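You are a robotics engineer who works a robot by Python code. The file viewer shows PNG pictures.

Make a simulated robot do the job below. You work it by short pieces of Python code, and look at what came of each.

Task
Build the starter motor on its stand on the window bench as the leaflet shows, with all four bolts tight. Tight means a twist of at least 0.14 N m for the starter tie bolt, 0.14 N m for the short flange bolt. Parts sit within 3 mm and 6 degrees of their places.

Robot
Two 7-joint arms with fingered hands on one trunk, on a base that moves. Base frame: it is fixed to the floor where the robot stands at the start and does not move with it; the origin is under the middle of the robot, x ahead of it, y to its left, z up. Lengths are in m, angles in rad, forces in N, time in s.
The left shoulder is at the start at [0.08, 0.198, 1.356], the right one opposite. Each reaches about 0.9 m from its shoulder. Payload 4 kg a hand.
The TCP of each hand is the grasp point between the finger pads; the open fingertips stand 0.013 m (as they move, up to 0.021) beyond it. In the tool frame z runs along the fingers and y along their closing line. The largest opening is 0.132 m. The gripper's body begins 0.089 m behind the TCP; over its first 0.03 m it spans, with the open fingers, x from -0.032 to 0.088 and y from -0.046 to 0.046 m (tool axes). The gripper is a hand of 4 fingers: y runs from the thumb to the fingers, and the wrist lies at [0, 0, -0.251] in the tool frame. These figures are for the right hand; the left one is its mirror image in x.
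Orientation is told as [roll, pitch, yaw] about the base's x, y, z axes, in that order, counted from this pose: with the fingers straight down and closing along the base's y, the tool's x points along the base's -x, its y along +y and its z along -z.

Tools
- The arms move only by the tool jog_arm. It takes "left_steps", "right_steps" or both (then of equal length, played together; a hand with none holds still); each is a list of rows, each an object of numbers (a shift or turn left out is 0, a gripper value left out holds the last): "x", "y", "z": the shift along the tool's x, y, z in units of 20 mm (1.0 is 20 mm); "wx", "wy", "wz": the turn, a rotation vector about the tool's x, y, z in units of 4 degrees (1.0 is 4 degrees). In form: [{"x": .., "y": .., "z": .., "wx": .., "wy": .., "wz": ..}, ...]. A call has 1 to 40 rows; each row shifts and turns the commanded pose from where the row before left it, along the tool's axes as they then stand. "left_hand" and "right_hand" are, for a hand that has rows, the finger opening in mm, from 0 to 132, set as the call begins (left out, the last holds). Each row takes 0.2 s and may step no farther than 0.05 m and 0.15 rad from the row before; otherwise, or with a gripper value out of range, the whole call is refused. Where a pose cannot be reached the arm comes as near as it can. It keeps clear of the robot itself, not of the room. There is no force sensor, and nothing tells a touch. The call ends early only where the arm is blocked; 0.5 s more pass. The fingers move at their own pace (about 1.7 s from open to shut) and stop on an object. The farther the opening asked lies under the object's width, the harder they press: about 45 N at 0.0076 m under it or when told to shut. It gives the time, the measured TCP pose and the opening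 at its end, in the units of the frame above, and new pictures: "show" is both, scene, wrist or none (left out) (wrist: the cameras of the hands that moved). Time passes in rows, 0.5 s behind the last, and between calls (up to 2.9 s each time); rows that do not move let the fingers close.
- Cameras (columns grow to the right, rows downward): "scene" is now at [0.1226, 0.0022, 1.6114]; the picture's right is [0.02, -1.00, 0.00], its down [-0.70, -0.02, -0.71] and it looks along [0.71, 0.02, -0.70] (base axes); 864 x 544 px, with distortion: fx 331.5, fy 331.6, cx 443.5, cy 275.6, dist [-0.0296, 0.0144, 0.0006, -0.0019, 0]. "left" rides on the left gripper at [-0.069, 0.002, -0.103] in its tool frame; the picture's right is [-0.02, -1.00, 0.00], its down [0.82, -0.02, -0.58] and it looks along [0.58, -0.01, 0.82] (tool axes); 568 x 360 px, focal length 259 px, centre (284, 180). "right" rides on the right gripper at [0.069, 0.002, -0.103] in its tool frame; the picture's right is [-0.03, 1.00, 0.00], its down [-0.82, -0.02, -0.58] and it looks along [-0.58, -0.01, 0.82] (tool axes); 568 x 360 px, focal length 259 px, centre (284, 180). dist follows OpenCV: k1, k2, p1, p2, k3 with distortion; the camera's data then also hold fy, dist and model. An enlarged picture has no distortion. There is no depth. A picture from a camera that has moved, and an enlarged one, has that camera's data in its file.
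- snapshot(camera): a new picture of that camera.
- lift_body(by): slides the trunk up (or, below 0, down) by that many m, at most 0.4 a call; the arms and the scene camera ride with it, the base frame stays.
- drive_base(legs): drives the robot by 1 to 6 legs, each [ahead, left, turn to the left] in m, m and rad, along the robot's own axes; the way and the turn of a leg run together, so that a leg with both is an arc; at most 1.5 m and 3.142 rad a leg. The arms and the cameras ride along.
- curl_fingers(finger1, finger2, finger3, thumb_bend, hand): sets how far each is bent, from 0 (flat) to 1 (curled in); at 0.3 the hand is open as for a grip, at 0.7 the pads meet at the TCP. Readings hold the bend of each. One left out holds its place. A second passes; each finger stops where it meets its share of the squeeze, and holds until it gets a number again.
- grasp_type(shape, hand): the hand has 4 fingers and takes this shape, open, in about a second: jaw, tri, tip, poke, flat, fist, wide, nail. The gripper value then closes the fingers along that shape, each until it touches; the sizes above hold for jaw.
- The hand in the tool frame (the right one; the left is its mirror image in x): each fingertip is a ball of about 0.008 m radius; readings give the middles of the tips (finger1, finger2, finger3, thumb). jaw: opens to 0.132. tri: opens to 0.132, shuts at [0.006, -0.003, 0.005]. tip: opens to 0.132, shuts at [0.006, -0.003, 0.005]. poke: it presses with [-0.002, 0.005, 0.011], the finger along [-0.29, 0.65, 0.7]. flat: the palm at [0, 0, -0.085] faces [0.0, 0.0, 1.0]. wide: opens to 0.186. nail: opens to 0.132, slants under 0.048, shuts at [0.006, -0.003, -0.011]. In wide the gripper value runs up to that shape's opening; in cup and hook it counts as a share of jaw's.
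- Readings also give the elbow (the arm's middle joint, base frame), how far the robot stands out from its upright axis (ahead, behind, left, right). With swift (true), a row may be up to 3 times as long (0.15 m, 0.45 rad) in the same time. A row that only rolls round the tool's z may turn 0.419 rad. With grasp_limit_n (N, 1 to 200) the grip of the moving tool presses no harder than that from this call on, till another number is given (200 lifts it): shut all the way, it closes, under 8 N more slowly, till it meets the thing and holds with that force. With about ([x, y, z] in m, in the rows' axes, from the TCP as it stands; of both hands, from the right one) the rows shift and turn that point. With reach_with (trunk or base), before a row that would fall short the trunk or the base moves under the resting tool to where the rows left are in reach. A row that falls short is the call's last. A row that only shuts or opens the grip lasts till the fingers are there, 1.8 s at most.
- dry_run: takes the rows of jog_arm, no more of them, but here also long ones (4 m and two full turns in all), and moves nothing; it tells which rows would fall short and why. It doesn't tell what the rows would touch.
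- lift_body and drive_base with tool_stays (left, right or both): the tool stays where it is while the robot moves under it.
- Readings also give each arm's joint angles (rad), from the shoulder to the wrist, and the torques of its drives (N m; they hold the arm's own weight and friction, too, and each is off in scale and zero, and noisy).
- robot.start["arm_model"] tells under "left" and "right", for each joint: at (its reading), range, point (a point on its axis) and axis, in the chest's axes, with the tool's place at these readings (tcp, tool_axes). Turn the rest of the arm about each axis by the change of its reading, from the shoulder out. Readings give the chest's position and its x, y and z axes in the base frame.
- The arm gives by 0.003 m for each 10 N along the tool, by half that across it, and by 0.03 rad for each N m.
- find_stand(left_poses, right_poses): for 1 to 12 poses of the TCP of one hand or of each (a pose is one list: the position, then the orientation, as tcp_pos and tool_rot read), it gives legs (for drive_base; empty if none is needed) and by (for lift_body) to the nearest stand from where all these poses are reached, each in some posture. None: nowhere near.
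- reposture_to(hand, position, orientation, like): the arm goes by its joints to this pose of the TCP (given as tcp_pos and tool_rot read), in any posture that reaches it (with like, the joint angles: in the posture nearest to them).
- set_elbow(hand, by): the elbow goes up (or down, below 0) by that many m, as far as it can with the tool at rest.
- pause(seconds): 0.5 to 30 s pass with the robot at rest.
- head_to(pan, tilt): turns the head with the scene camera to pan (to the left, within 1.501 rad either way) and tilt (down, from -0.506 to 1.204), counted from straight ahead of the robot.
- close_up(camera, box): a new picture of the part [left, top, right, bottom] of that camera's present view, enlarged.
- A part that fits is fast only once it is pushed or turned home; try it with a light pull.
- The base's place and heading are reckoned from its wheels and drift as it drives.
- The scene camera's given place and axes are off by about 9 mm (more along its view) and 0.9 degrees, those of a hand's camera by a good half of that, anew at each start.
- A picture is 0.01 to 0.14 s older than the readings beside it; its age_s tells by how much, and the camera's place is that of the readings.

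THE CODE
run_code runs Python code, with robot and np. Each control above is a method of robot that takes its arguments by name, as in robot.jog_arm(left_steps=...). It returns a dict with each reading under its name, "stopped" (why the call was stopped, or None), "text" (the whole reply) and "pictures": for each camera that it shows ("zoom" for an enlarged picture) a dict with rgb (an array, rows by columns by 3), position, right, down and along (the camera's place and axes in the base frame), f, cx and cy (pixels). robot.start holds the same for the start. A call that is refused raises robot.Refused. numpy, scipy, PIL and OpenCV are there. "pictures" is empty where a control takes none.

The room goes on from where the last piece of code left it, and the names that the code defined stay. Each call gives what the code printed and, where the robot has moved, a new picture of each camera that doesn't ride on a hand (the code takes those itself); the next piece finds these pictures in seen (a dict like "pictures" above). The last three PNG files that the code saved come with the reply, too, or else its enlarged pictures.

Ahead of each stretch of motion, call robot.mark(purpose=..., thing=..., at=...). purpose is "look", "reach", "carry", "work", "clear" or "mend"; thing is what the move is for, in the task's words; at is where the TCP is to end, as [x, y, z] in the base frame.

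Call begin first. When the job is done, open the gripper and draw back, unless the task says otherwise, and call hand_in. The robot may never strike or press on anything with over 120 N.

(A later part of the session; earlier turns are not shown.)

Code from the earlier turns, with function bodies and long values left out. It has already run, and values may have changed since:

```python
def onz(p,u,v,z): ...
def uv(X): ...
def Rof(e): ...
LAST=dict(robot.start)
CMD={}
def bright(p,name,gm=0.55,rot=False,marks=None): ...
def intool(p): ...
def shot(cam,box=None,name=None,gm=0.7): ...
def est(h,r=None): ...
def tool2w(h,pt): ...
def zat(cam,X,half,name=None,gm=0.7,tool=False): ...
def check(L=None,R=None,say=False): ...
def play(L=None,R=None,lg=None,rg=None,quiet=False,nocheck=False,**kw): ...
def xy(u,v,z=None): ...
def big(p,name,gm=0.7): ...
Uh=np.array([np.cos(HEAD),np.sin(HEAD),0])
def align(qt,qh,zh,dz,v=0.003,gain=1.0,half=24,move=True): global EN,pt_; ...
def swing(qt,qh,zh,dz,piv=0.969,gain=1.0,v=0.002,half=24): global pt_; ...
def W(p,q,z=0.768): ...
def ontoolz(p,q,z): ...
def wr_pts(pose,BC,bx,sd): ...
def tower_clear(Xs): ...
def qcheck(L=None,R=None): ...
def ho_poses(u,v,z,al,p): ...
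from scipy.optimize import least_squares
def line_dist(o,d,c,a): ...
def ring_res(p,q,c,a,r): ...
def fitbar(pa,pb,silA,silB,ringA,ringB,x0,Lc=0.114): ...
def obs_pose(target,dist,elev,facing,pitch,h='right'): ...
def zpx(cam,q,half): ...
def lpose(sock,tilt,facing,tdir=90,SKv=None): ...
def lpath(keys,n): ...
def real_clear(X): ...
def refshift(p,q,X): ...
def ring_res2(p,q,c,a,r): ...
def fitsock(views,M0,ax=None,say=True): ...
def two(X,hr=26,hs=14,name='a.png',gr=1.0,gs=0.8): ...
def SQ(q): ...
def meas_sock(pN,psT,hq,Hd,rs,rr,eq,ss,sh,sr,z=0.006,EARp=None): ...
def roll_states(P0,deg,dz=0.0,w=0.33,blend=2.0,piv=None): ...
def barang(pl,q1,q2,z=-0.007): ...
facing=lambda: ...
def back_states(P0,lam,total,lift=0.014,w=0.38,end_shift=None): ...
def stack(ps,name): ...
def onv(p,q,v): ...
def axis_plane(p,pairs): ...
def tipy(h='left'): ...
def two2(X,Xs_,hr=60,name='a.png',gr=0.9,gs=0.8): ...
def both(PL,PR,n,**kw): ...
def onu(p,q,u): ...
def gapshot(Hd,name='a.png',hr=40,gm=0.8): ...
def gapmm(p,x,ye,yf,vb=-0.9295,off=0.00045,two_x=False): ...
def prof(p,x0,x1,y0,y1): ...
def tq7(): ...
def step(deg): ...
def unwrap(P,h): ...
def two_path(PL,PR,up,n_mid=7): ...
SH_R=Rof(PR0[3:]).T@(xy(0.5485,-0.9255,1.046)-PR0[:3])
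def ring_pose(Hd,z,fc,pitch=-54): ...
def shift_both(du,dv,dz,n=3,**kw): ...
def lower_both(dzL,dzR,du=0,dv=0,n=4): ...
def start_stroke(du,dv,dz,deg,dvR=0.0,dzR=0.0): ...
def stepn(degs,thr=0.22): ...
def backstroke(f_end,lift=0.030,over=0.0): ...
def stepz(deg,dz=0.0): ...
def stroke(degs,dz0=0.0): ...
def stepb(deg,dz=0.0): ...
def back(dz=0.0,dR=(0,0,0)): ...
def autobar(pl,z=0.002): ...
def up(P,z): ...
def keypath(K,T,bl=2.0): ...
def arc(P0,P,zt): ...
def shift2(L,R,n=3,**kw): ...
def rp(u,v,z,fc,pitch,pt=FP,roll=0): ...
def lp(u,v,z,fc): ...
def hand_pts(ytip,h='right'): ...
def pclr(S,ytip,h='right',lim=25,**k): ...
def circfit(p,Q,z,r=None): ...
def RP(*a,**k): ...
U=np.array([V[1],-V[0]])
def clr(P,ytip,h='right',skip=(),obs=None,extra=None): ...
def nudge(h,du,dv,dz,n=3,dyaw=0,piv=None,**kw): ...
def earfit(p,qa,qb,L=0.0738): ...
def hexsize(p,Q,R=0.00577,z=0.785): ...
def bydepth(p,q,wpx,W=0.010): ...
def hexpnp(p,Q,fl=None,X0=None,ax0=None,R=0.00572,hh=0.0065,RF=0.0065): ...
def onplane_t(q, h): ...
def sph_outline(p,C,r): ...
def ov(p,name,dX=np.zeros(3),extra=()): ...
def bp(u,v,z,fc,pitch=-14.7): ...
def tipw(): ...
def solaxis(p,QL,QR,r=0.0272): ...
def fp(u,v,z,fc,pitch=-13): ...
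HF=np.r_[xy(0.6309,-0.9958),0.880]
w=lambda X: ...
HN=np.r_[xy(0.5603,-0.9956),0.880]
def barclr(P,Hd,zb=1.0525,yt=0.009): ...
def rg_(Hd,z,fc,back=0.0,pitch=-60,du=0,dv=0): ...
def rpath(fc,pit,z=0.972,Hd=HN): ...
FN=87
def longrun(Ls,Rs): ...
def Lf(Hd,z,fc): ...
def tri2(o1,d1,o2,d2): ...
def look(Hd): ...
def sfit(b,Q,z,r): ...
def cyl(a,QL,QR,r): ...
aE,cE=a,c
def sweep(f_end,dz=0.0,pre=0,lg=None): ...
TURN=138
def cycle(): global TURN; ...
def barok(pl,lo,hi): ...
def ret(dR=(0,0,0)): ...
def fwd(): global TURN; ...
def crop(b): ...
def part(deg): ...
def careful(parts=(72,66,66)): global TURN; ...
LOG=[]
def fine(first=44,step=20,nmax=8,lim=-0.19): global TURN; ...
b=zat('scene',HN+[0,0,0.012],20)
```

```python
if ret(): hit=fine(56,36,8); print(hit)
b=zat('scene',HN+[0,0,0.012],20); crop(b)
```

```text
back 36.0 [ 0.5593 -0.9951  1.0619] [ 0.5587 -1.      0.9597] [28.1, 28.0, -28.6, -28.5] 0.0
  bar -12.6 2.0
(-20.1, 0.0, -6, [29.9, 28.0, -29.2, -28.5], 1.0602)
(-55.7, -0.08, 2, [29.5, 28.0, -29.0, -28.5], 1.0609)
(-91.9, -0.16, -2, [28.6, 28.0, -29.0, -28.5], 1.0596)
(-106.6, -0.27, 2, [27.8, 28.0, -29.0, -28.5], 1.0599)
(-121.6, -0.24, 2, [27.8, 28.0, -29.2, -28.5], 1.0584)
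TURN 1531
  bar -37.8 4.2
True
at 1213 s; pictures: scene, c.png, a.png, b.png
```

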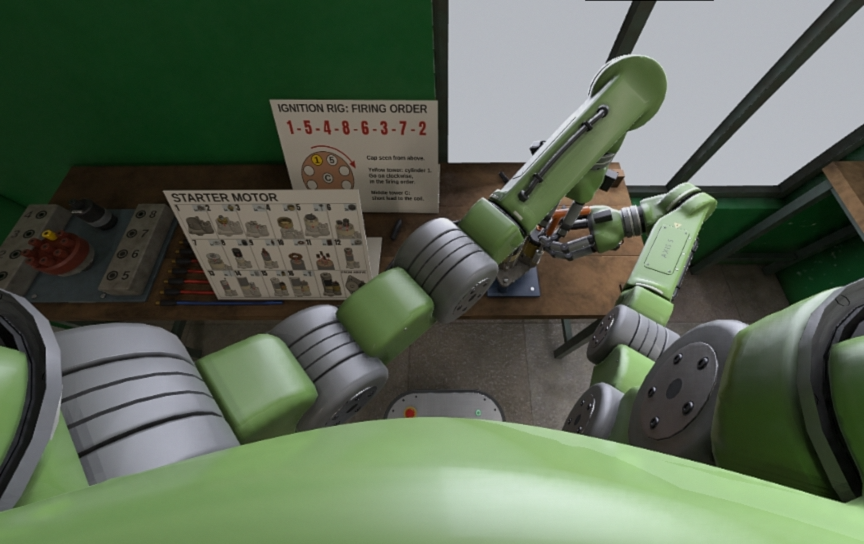

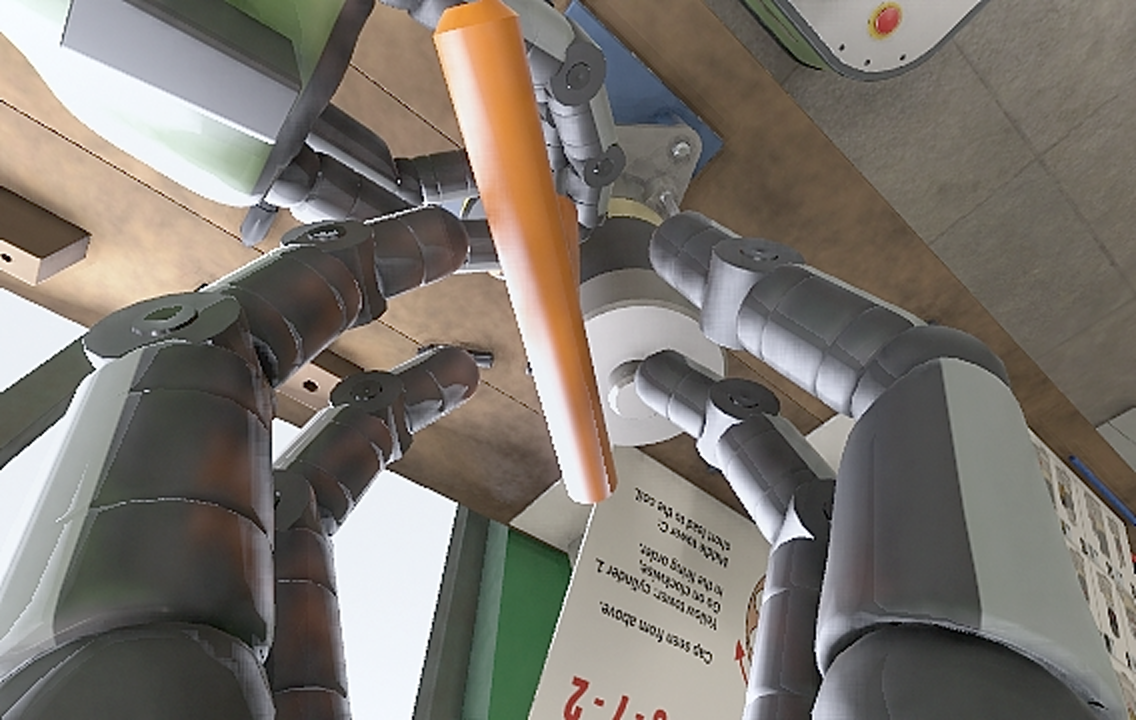

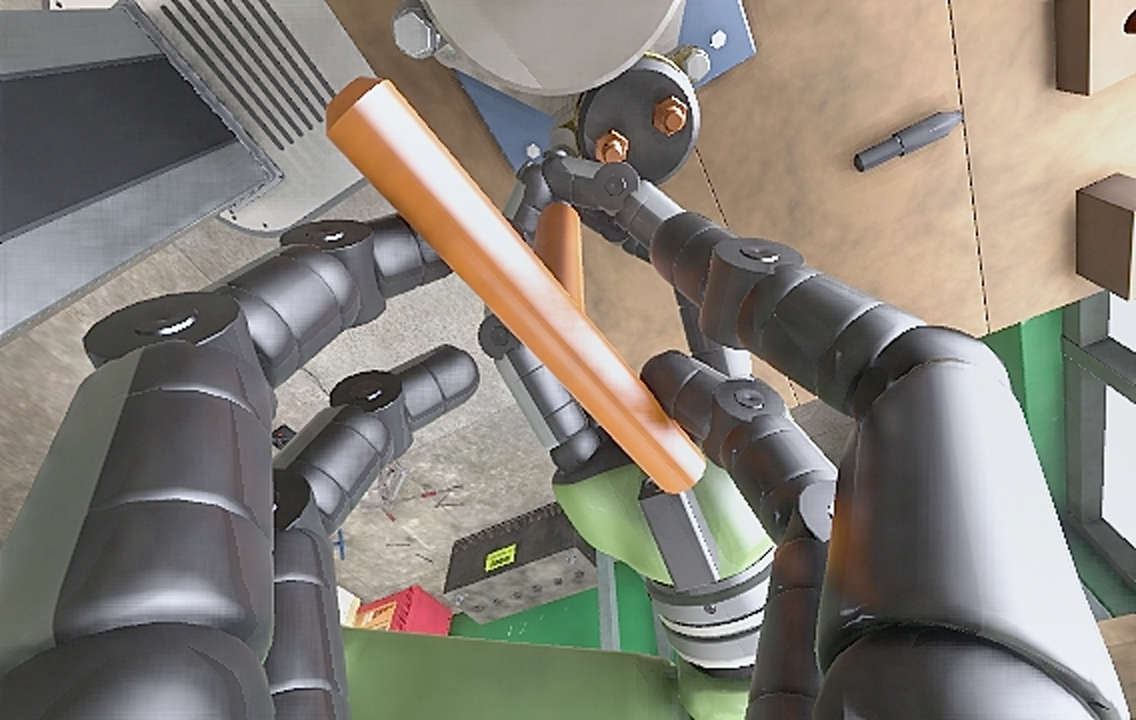

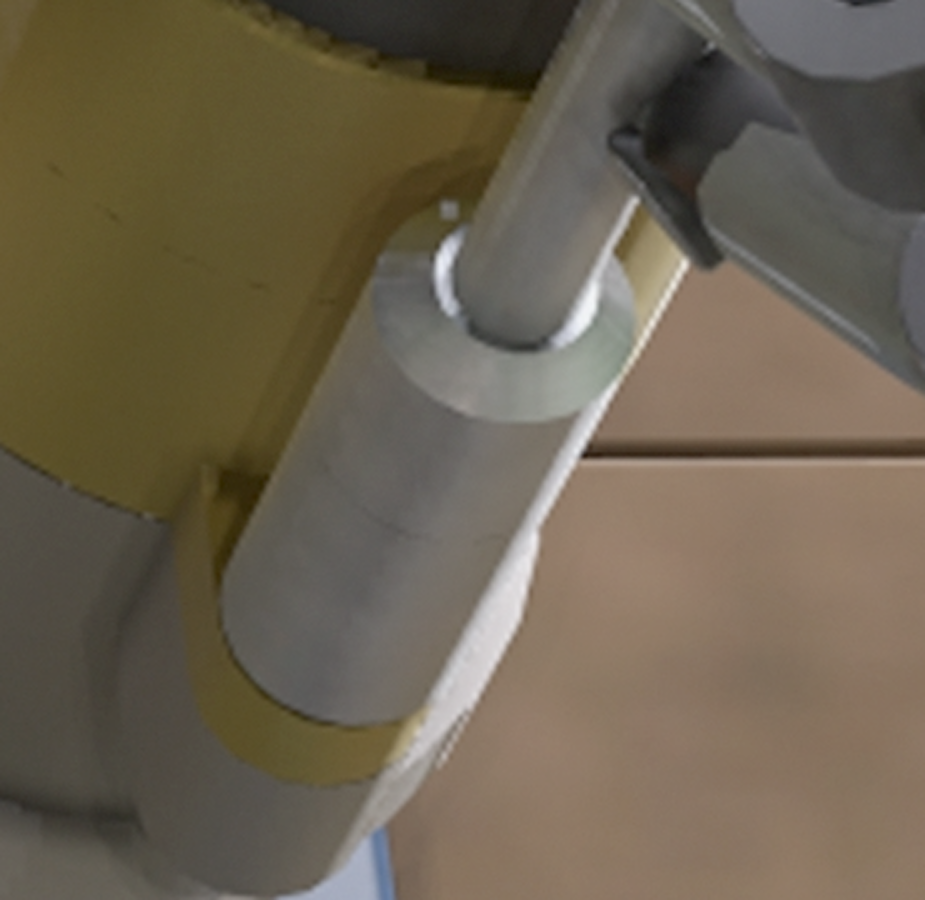

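```python
pl=shot('left'); barang(pl,(352,98),(682,474),z=-0.002)
print(uv(CMD['left'][:3]),uv(est('left')[:3]),facing())
b=zat('scene',np.r_[xy(0.565,-1.055),1.055],35); bright(b,'b.png',0.7)
```

```text
bar centre [-1.5  0.6 -2. ] len 114.8 angle about tool z -37.7
[ 0.5616 -0.9935  1.0626] [ 0.5601 -0.9978  1.0584] -121.64147719599458
at 1213 s; pictures: b.png
```

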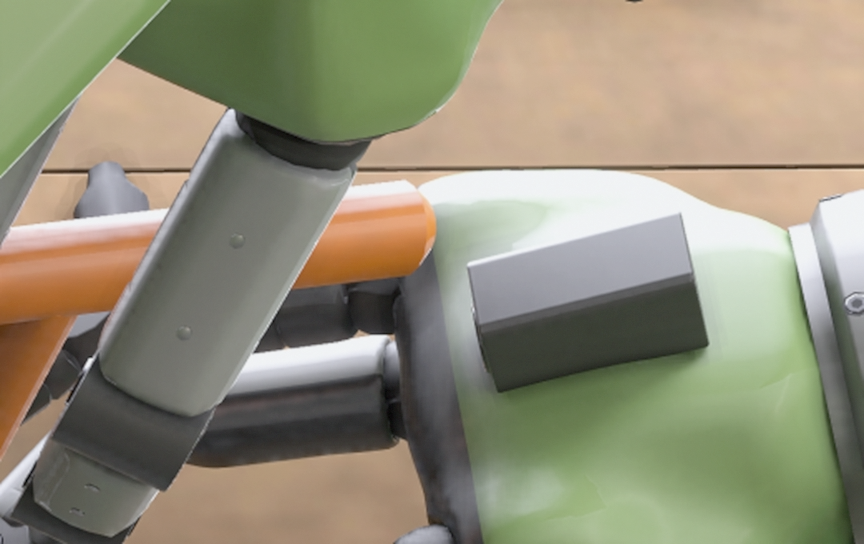

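```python
def recradle(deg=37.5,dz=-0.005):
    P0=CMD['left'].copy(); P=P0+[0,0,dz,0,0,np.radians(deg)]
    S=np.array([P0+(P-P0)*np.array([1,1,a,1,1,b]) for a,b in ((0.1,0.4),(0.6,0.85),(1,1))])
    play(L=S,R=np.array([CMD['right']]),quiet=True,swift=True)
    pl=shot('left'); print(uv(est('left')[:3]),facing(),autobar(pl),tq7()); big(pl,'c.png'); return pl
robot.mark(purpose='reach',thing='socket wrench',at=[float(x) for x in CMD['left'][:3]-[0,0,0.005]])
pl=recradle()
if abs(autobar(pl)[0])<8 and est('left')[2]<1.0585:
    play(L=np.array([CMD['left']]*5),R=np.array([CMD['right']]),lg=3,quiet=True)
    pl=shot('left'); big(pl,'a.png'); print(tipy(),LAST['left_fingertips'],uv(est('left')[:3]))
```

```text
[ 0.5608 -0.9964  1.0563] -84.21909591278876 (np.float64(-5.0), array([37.2,  2.5])) 0.05
[8.0, 7.4, -7.1, -6.3] [[-0.0187, 0.008, 0.0034], [0.0183, 0.0074, 0.0026], [0.0182, -0.0071, 0.0024], [-0.0174, -0.0063, 0.0033]] [ 0.561  -0.996   1.0535]
at 1217 s; pictures: scene, c.png, a.png
```

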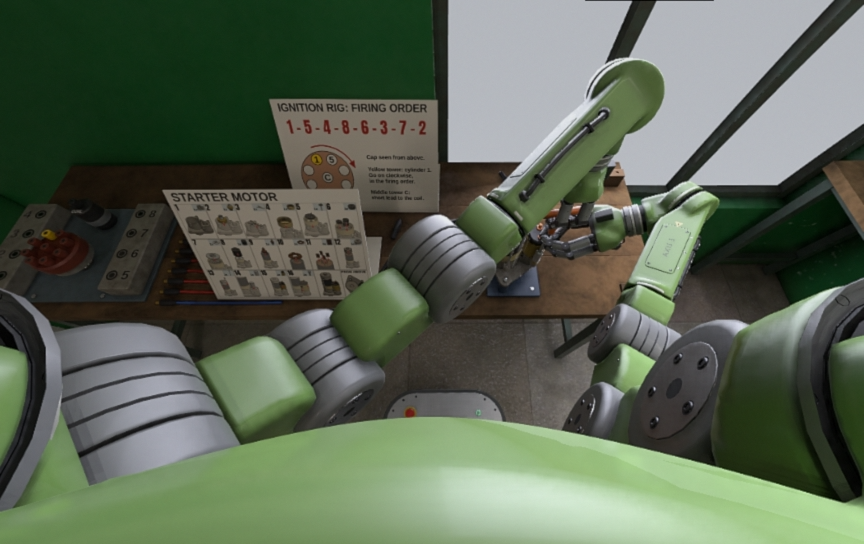

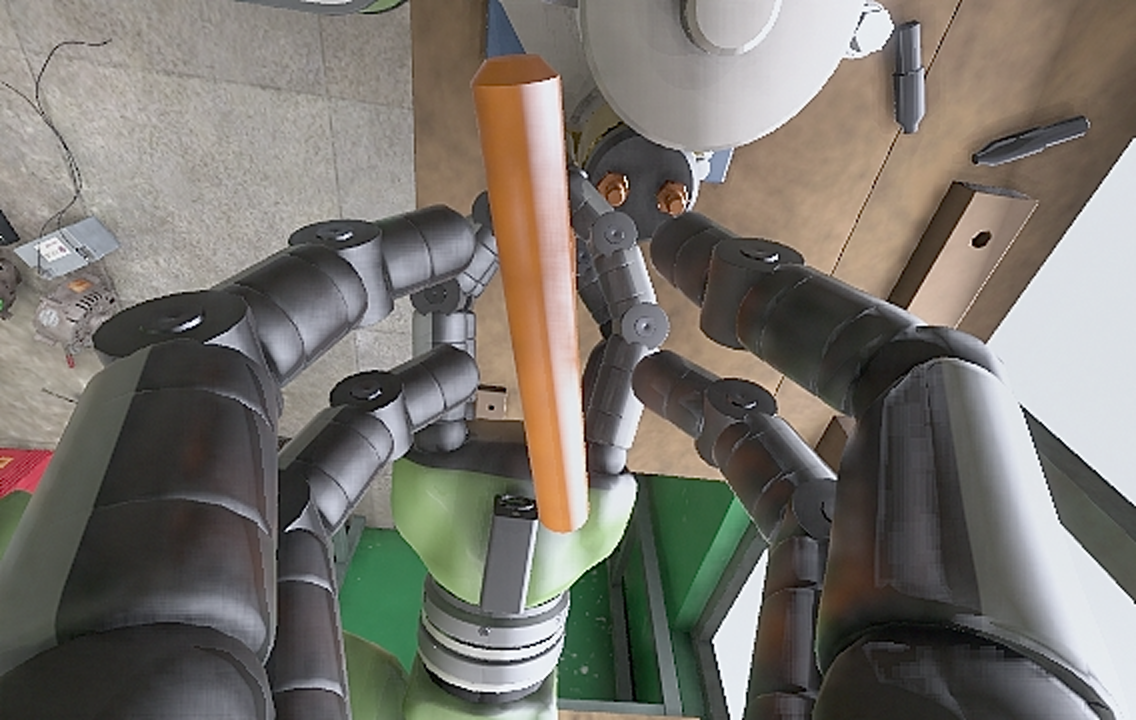

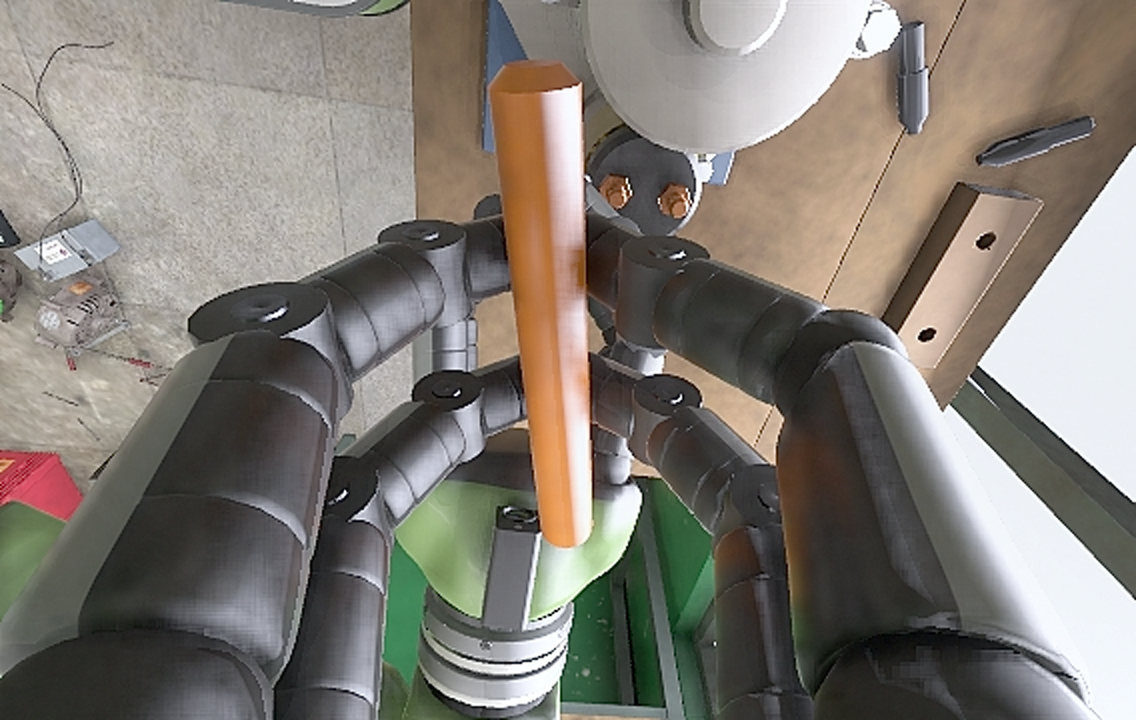

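```python
robot.mark(purpose='carry',thing='socket wrench to the far short flange bolt',at=[float(x) for x in np.r_[HF[:2],1.061]])
shift2((0,0,18),(0,0,13),n=5)
print(uv(est('left')[:3]),uv(tool2w('right',SH_R)))
b=zat('scene',HN+[0,0,0.012],20); crop(b); pl=shot('left'); big(pl,'c.png'); big(shot('right'),'a.png')
```

```text
moved L [-0.3  1.  21.1] R [ 0.1  3.3 15.2] [8.0, 7.7, -7.5, -6.3] [5.7, 3.5, -2.3, -2.7]
[ 0.5607 -0.995   1.0746] [ 0.5607 -0.9927  0.9764]
at 1218 s; pictures: scene, b.png, c.png, a.png
```

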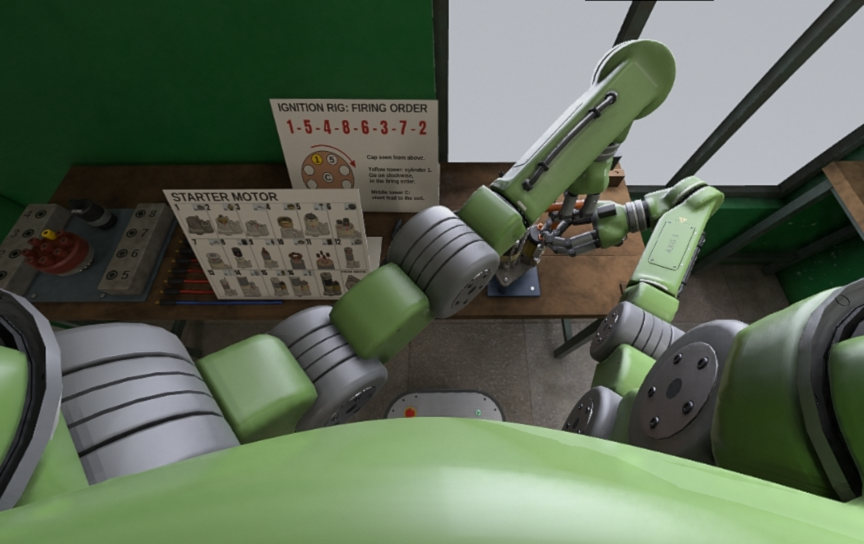

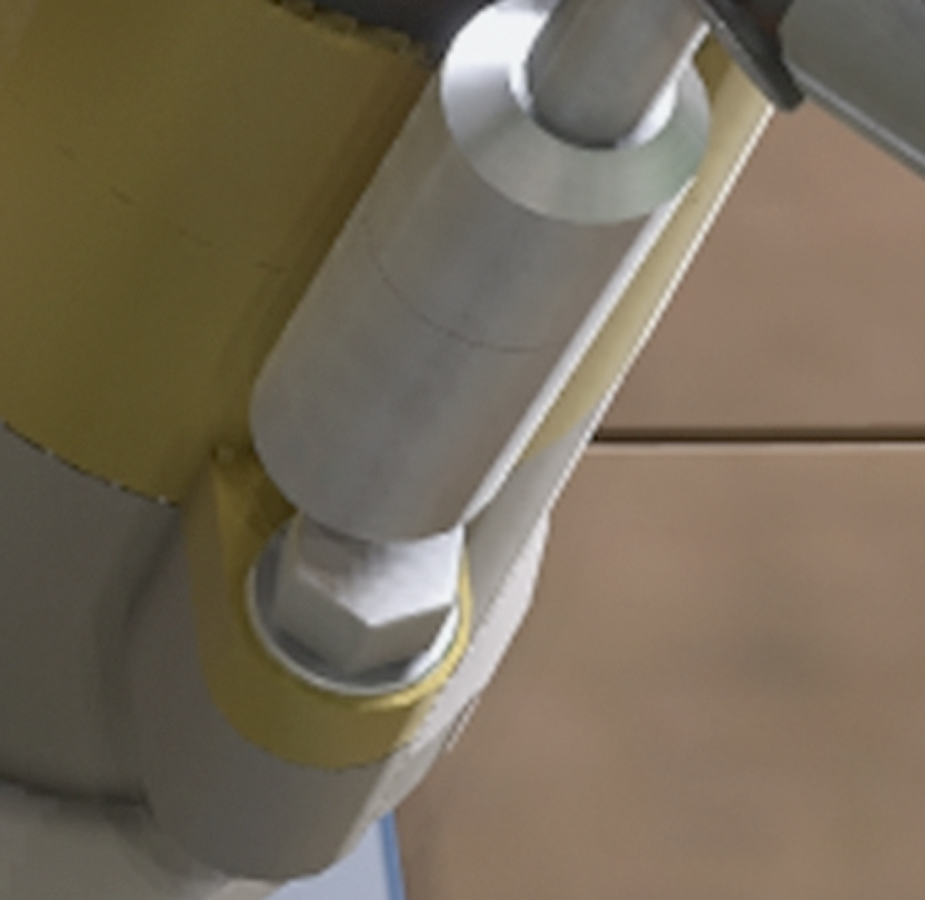

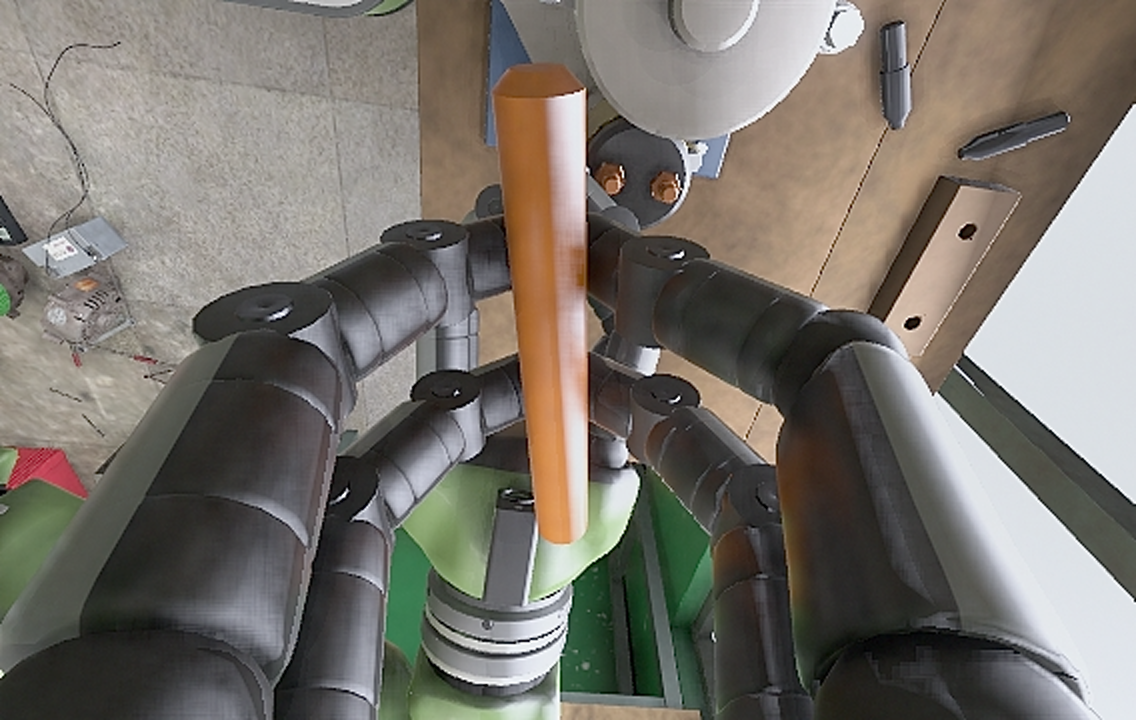

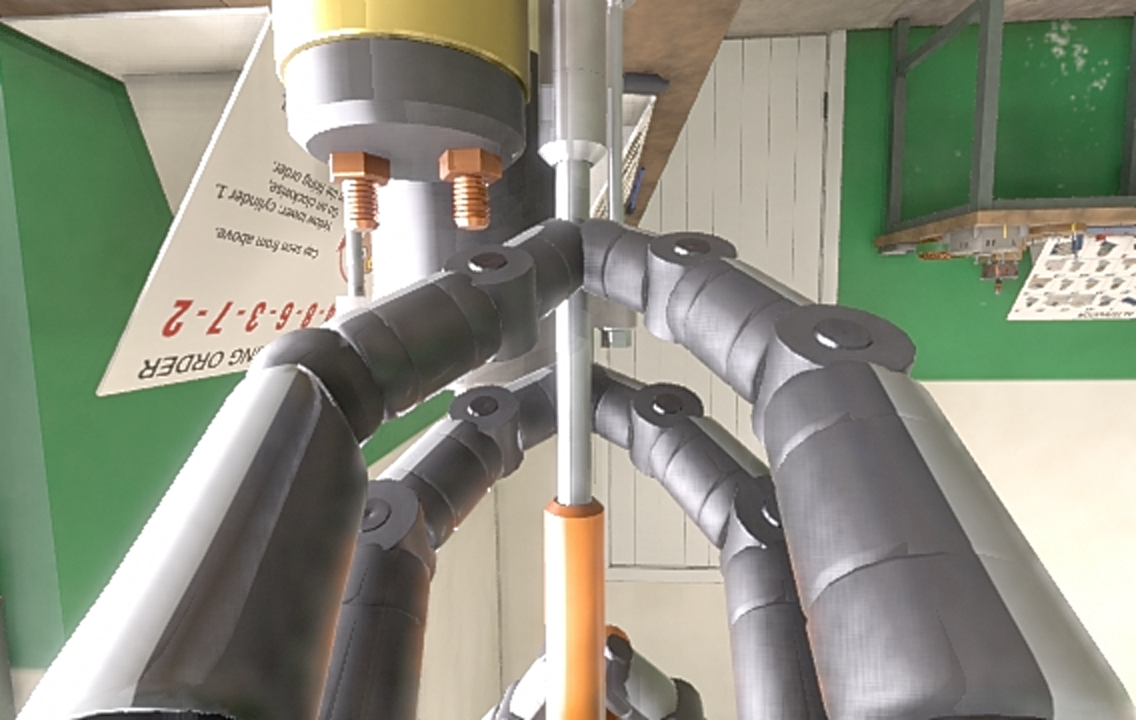

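```python
ptl=intool(pl); A_=ontoolz(ptl,(563,543),-0.009); B_=ontoolz(ptl,(540,96),-0.005); print(A_,B_)
# earlier: far end 0.0571, near shoulder -0.0587 with the shaft at the engaged place
WT=np.array([((A_[0]-0.0571)+(B_[0]+0.0587))/2,0,0]); print('shift of bar in hand',WT)
eL=est('left'); print('top now',uv(eL[:3]+Rof(eL[3:])@WT),'ring',uv(tool2w('right',SH_R)))
offL=CMD['left'][:3]-est('left')[:3]; offR=CMD['right'][:3]-est('right')[:3]; print(uv(offL),uv(offR))
```

```text
[ 0.0656 -0.0024 -0.009 ] [-0.0485  0.0037 -0.005 ]
shift of bar in hand [0.0094 0.     0.    ]
top now [ 0.5616 -1.0043  1.0746] ring [ 0.5607 -0.9927  0.9764]
[0.0009 0.0016 0.001 ] [-0.0004 -0.0003 -0.0019]
at 1218 s; pictures: none, as the robot has not moved
```

```python
WT=np.array([0.0065,0,0]); FF=93
eL=est('left'); top0=uv(eL[:3]+Rof(eL[3:])@WT); rg0=uv(tool2w('right',SH_R)); f0=facing()
top1=np.array([0.6348,-0.9975,1.0725]); rg1=np.array([0.6342,-0.9958,0.968])
n=17; s=(1-np.cos(np.linspace(0,np.pi,n+1)[1:]))/2; s=0.5*s+0.5*np.linspace(0,1,n+1)[1:]; s[-1]=1
SL=[];SR=[]
for t in s:
    th=np.pi*t; rad=0.0368+0.012*np.sin(th)**0.6 if 0<t<1 else 0.0368
    d=np.array([0.0368-rad*np.cos(th),-rad*np.sin(th),0])
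    k=min(1,t*3); base=np.array([0.0736,0,0])
    tp_=top0+d+(top1-top0-base)*np.array([k,k,t**3]); rr=rg0+d+(rg1-rg0-base)*np.array([k,k,t**3])
    fc=f0+(15.3-f0)*t; P=CMD['left'].copy(); P[5]+=np.radians(fc-f0); P[:3]=np.r_[xy(*tp_[:2]),tp_[2]]-Rof(P[3:])@WT+offL
    SL.append(P); Q=unwrap(ring_pose(np.r_[xy(*rr[:2]),0],rr[2],FN+(FF-FN)*t,-60),'right'); Q[:3]+=offR; SR.append(Q)
SL=np.array(SL);SR=np.array(SR)
print(np.round(np.diff(np.vstack([CMD['left'],SL])[:,5]),2),np.round(np.linalg.norm(np.diff(np.vstack([CMD['right'],SR])[:,:3],axis=0),axis=1)*1000))
print(pclr(SR,0.008)); ok=check(L=SL,R=SR)
if ok:
    play(L=SL,R=SR,quiet=True)
    eL=est('left'); print('top',uv(eL[:3]+Rof(eL[3:])@WT),'ring',uv(tool2w('right',SH_R)),facing(),tipy(),tipy('right'))
    p=shot('right'); big(p,'c.png'); a=zat('right',HF+[0,0,0.012],60); big(a,'a.png')
    b=zat('scene',HF+[0,0,0.04],30); bright(b,'b.png',0.7)
```

```text
[0.06 0.07 0.09 0.1  0.11 0.12 0.13 0.13 0.13 0.13 0.13 0.12 0.11 0.1  0.09 0.07 0.06] [ 5.  6.  7.  9. 10. 11. 11. 11. 12. 11. 11. 10.  9.  8.  7.  6.  5.]
{'tower': (20.8, 16), 'solcap': (8.1, 16), 't1': (10.8, 0), 'n1': (15.4, 0), 't2': (7.1, 16), 'n2': (8.7, 16), 'sol': (19.8, 16)}
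top [ 0.6346 -0.9982  1.0727] ring [ 0.635  -0.9956  0.9668] 14.911680172664063 [6.6, 6.6, -4.4, -6.3] [5.7, 4.4, -2.4, -3.6]
at 1222 s; pictures: scene, c.png, a.png, b.png
```

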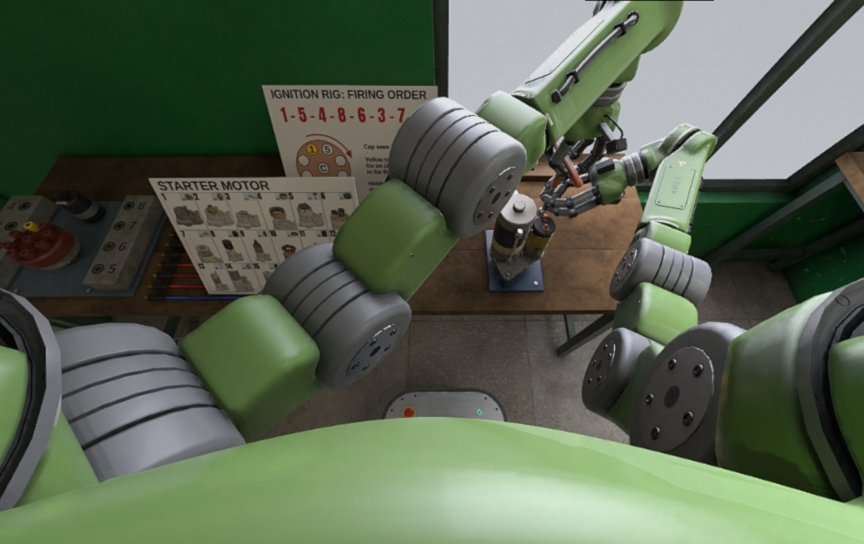

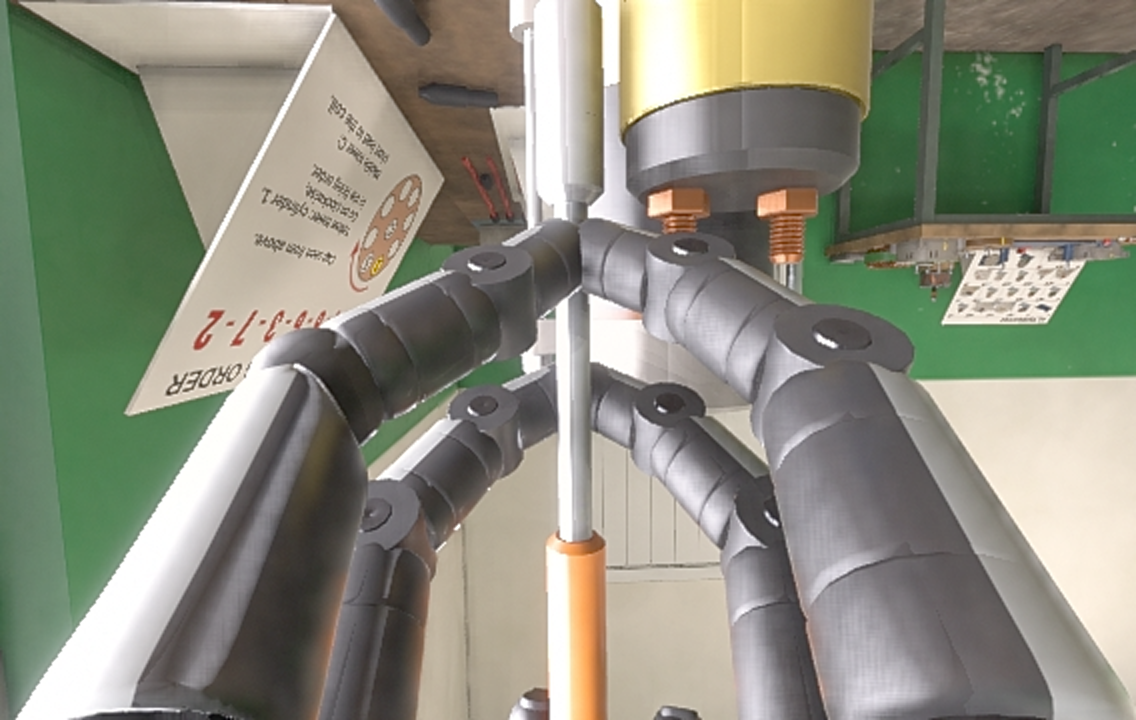

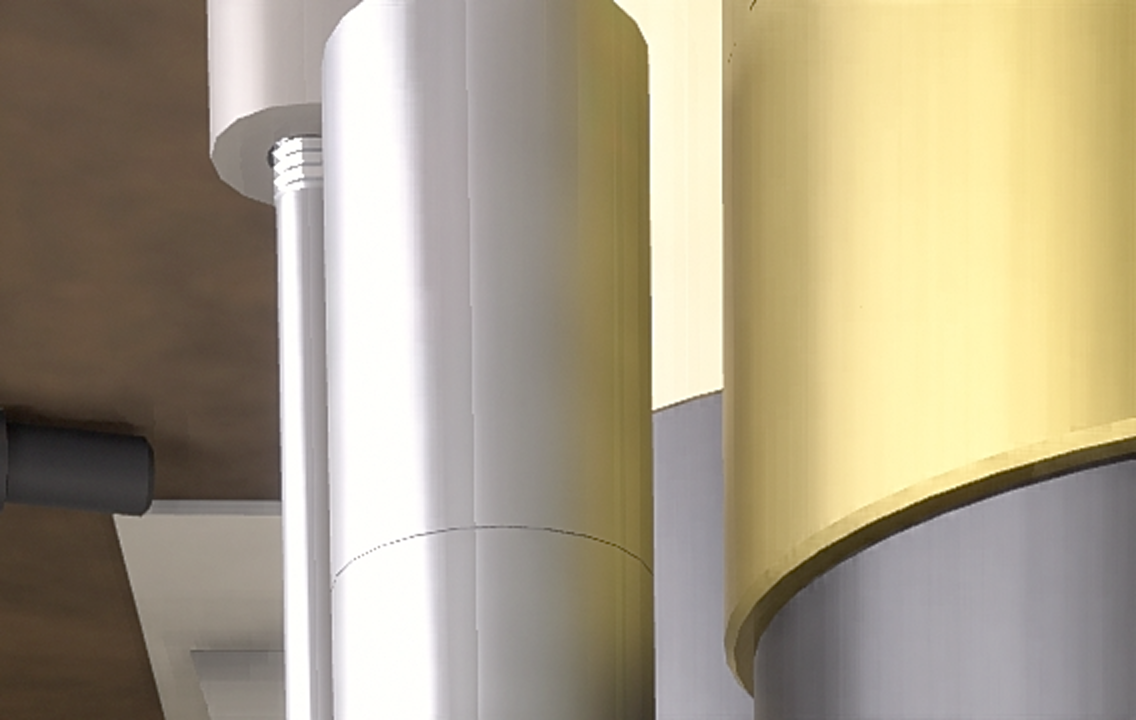

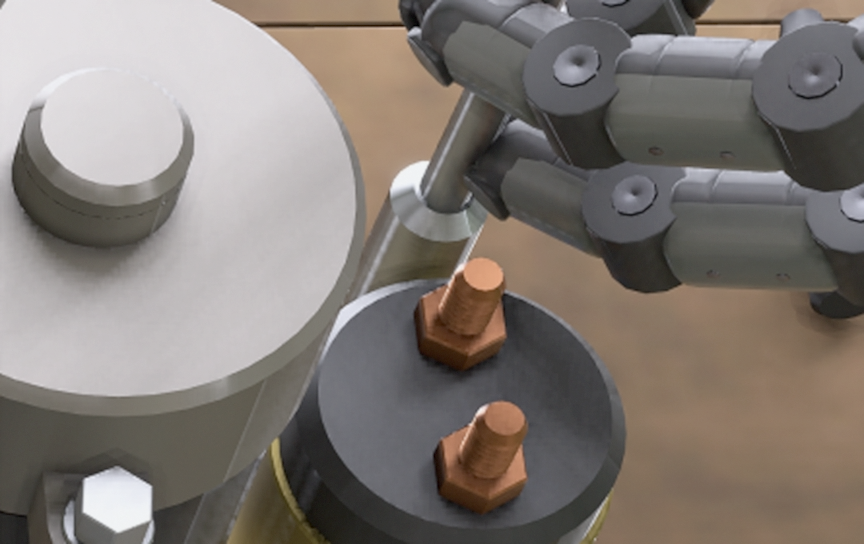

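```python
print('socket',cyl(a,[(324,70),(329,420)],[(649,70),(652,420)],0.0078), cyl(a,[(333,690)],[(655,690)],0.0078))
c=zat('right',np.r_[xy(0.603,-0.9957),0.91],100); big(c,'a.png')
eR=est('right'); print('mouth',uv(eR[:3]+Rof(eR[3:])@bydepth(a,(486,52),325,W=0.0156)),'seam',uv(eR[:3]+Rof(eR[3:])@bydepth(a,(492,583),322,W=0.0156)))
b=zat('scene',HF+[0,0,0.045]-0.015*Uh,20); bright(b,'b.png',0.7)
pl=shot('left'); big(pl,'c.png')
```

```text
socket [ 634.8 -995.3] [ 634.8 -996.4]
mouth [ 0.6347 -0.9951  0.8912] seam [ 0.6348 -0.9962  0.9161]
at 1222 s; pictures: a.png, b.png, c.png
```

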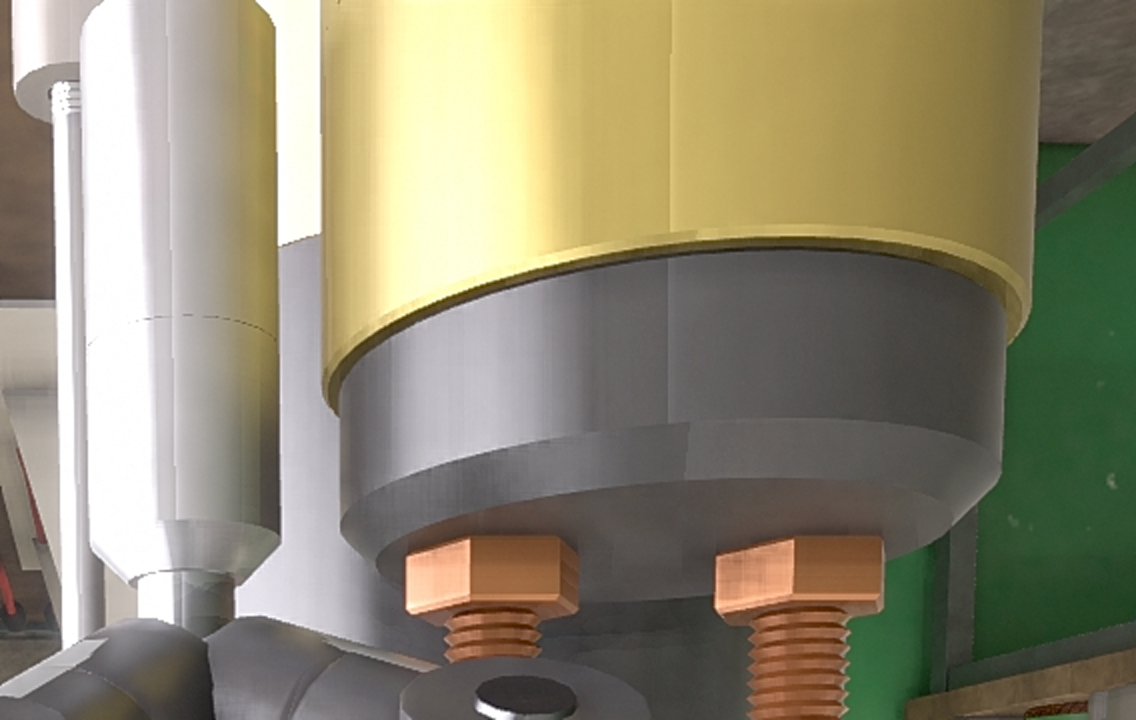

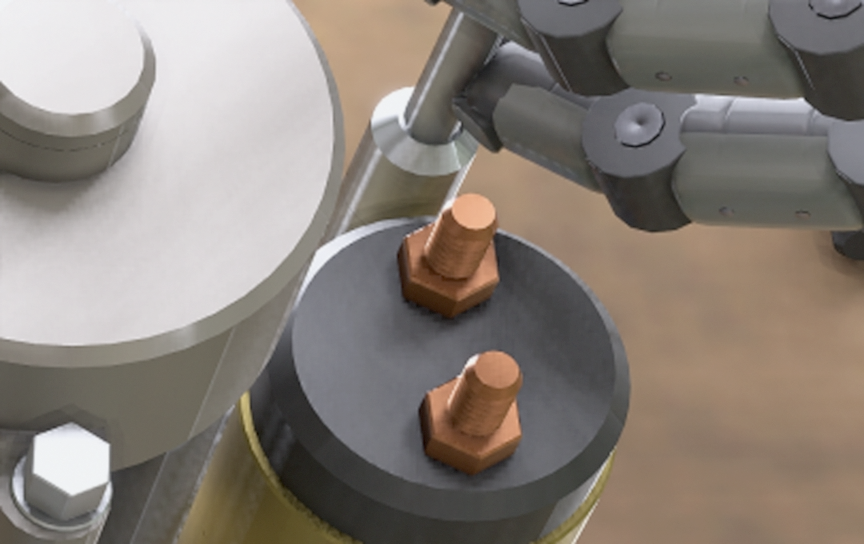

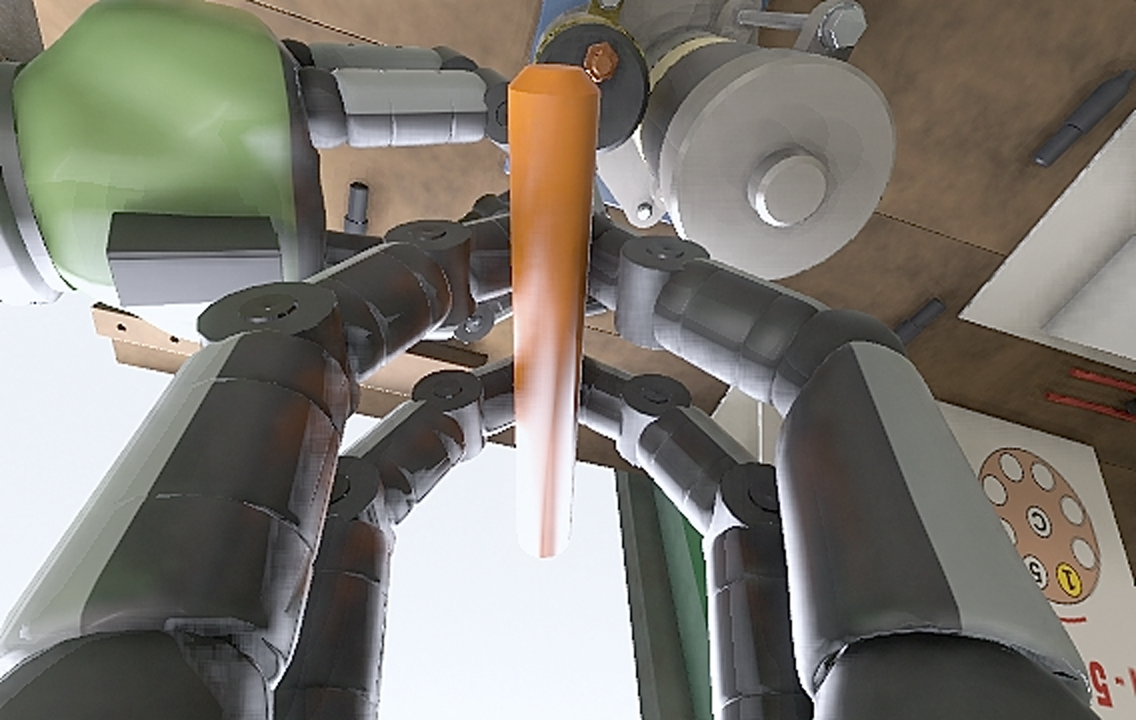

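```python
print('sol',cyl(c,[(321,100),(322,380)],[(1040,100),(1033,280)],0.0272))
def bw(p,q,wpx,Wd): 
    t=p['tcp']; return uv(t[:3]+Rof(t[3:])@bydepth(p,q,wpx,W=Wd))
print('seam engaged near',bw(aE,(624,415),325,0.0156),'now',bw(a,(492,583),322,0.0156))
def sfit2(b,Q,z,r):
    P=np.array([onz(b,*q,z) for q in Q])[:,:2]
    s=least_squares(lambda c:(np.linalg.norm(P-c,axis=1)-r)*1e3,P.mean(0)+0.001*U[:2],x_scale=1e-3); return np.round(uv(np.r_[s.x,z])*1000,1),round(np.abs(s.fun).max(),2)
print('terminals',uv(onz(b,474,212,0.948)),uv(onz(b,497,370,0.948)))
print('cap top',sfit2(b,[(293,340),(325,262),(400,225),(560,262),(616,370),(590,455),(490,491),(400,470),(325,415)],0.932,0.0222))
print('socket rim',sfit2(b,[(371,122),(380,98),(385,155),(410,171),(440,176),(468,165)],0.931,0.0078))
print(barang(pl,(554,96),(543,545)))
```

```text
sol [ 595.9 -995.1]
seam engaged near [ 0.5579 -0.9948  0.9028] now [ 0.6348 -0.9962  0.9161]
terminals [ 0.6107 -0.9939  0.948 ] [ 0.5848 -0.9937  0.948 ]
cap top (array([ 597.7, -994.4,  932. ]), np.float64(1.29))
socket rim (array([ 636.4, -995.1,  931. ]), np.float64(0.37))
bar centre [10.3  2.4 -7. ] len 118.4 angle about tool z 1.0
0.9667375514392821
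at 1222 s; pictures: none, as the robot has not moved
```

```python
shift2((-1.8,0.3,-4.5,1.5),(-1.4,0.3,-5.5),n=3)
eL=est('left'); print('top',uv(eL[:3]+Rof(eL[3:])@WT),'ring',uv(tool2w('right',SH_R)),facing())
a=zat('right',HF+[0,0,0.012],60); big(a,'a.png')
c=zat('right',np.r_[xy(0.603,-0.9957),0.91],100); big(c,'c.png')
b=zat('scene',HF+[0,0,0.045]-0.015*Uh,20); bright(b,'b.png',0.7)
```

```text
moved L [-1.  -0.5 -4.9] R [-0.9  0.4 -5. ] [6.6, 6.6, -4.4, -6.3] [5.7, 4.4, -2.4, -3.6]
top [ 0.6336 -0.9985  1.0679] ring [ 0.6341 -0.9952  0.9618] 16.43494102417685
at 1223 s; pictures: scene, a.png, c.png, b.png
```

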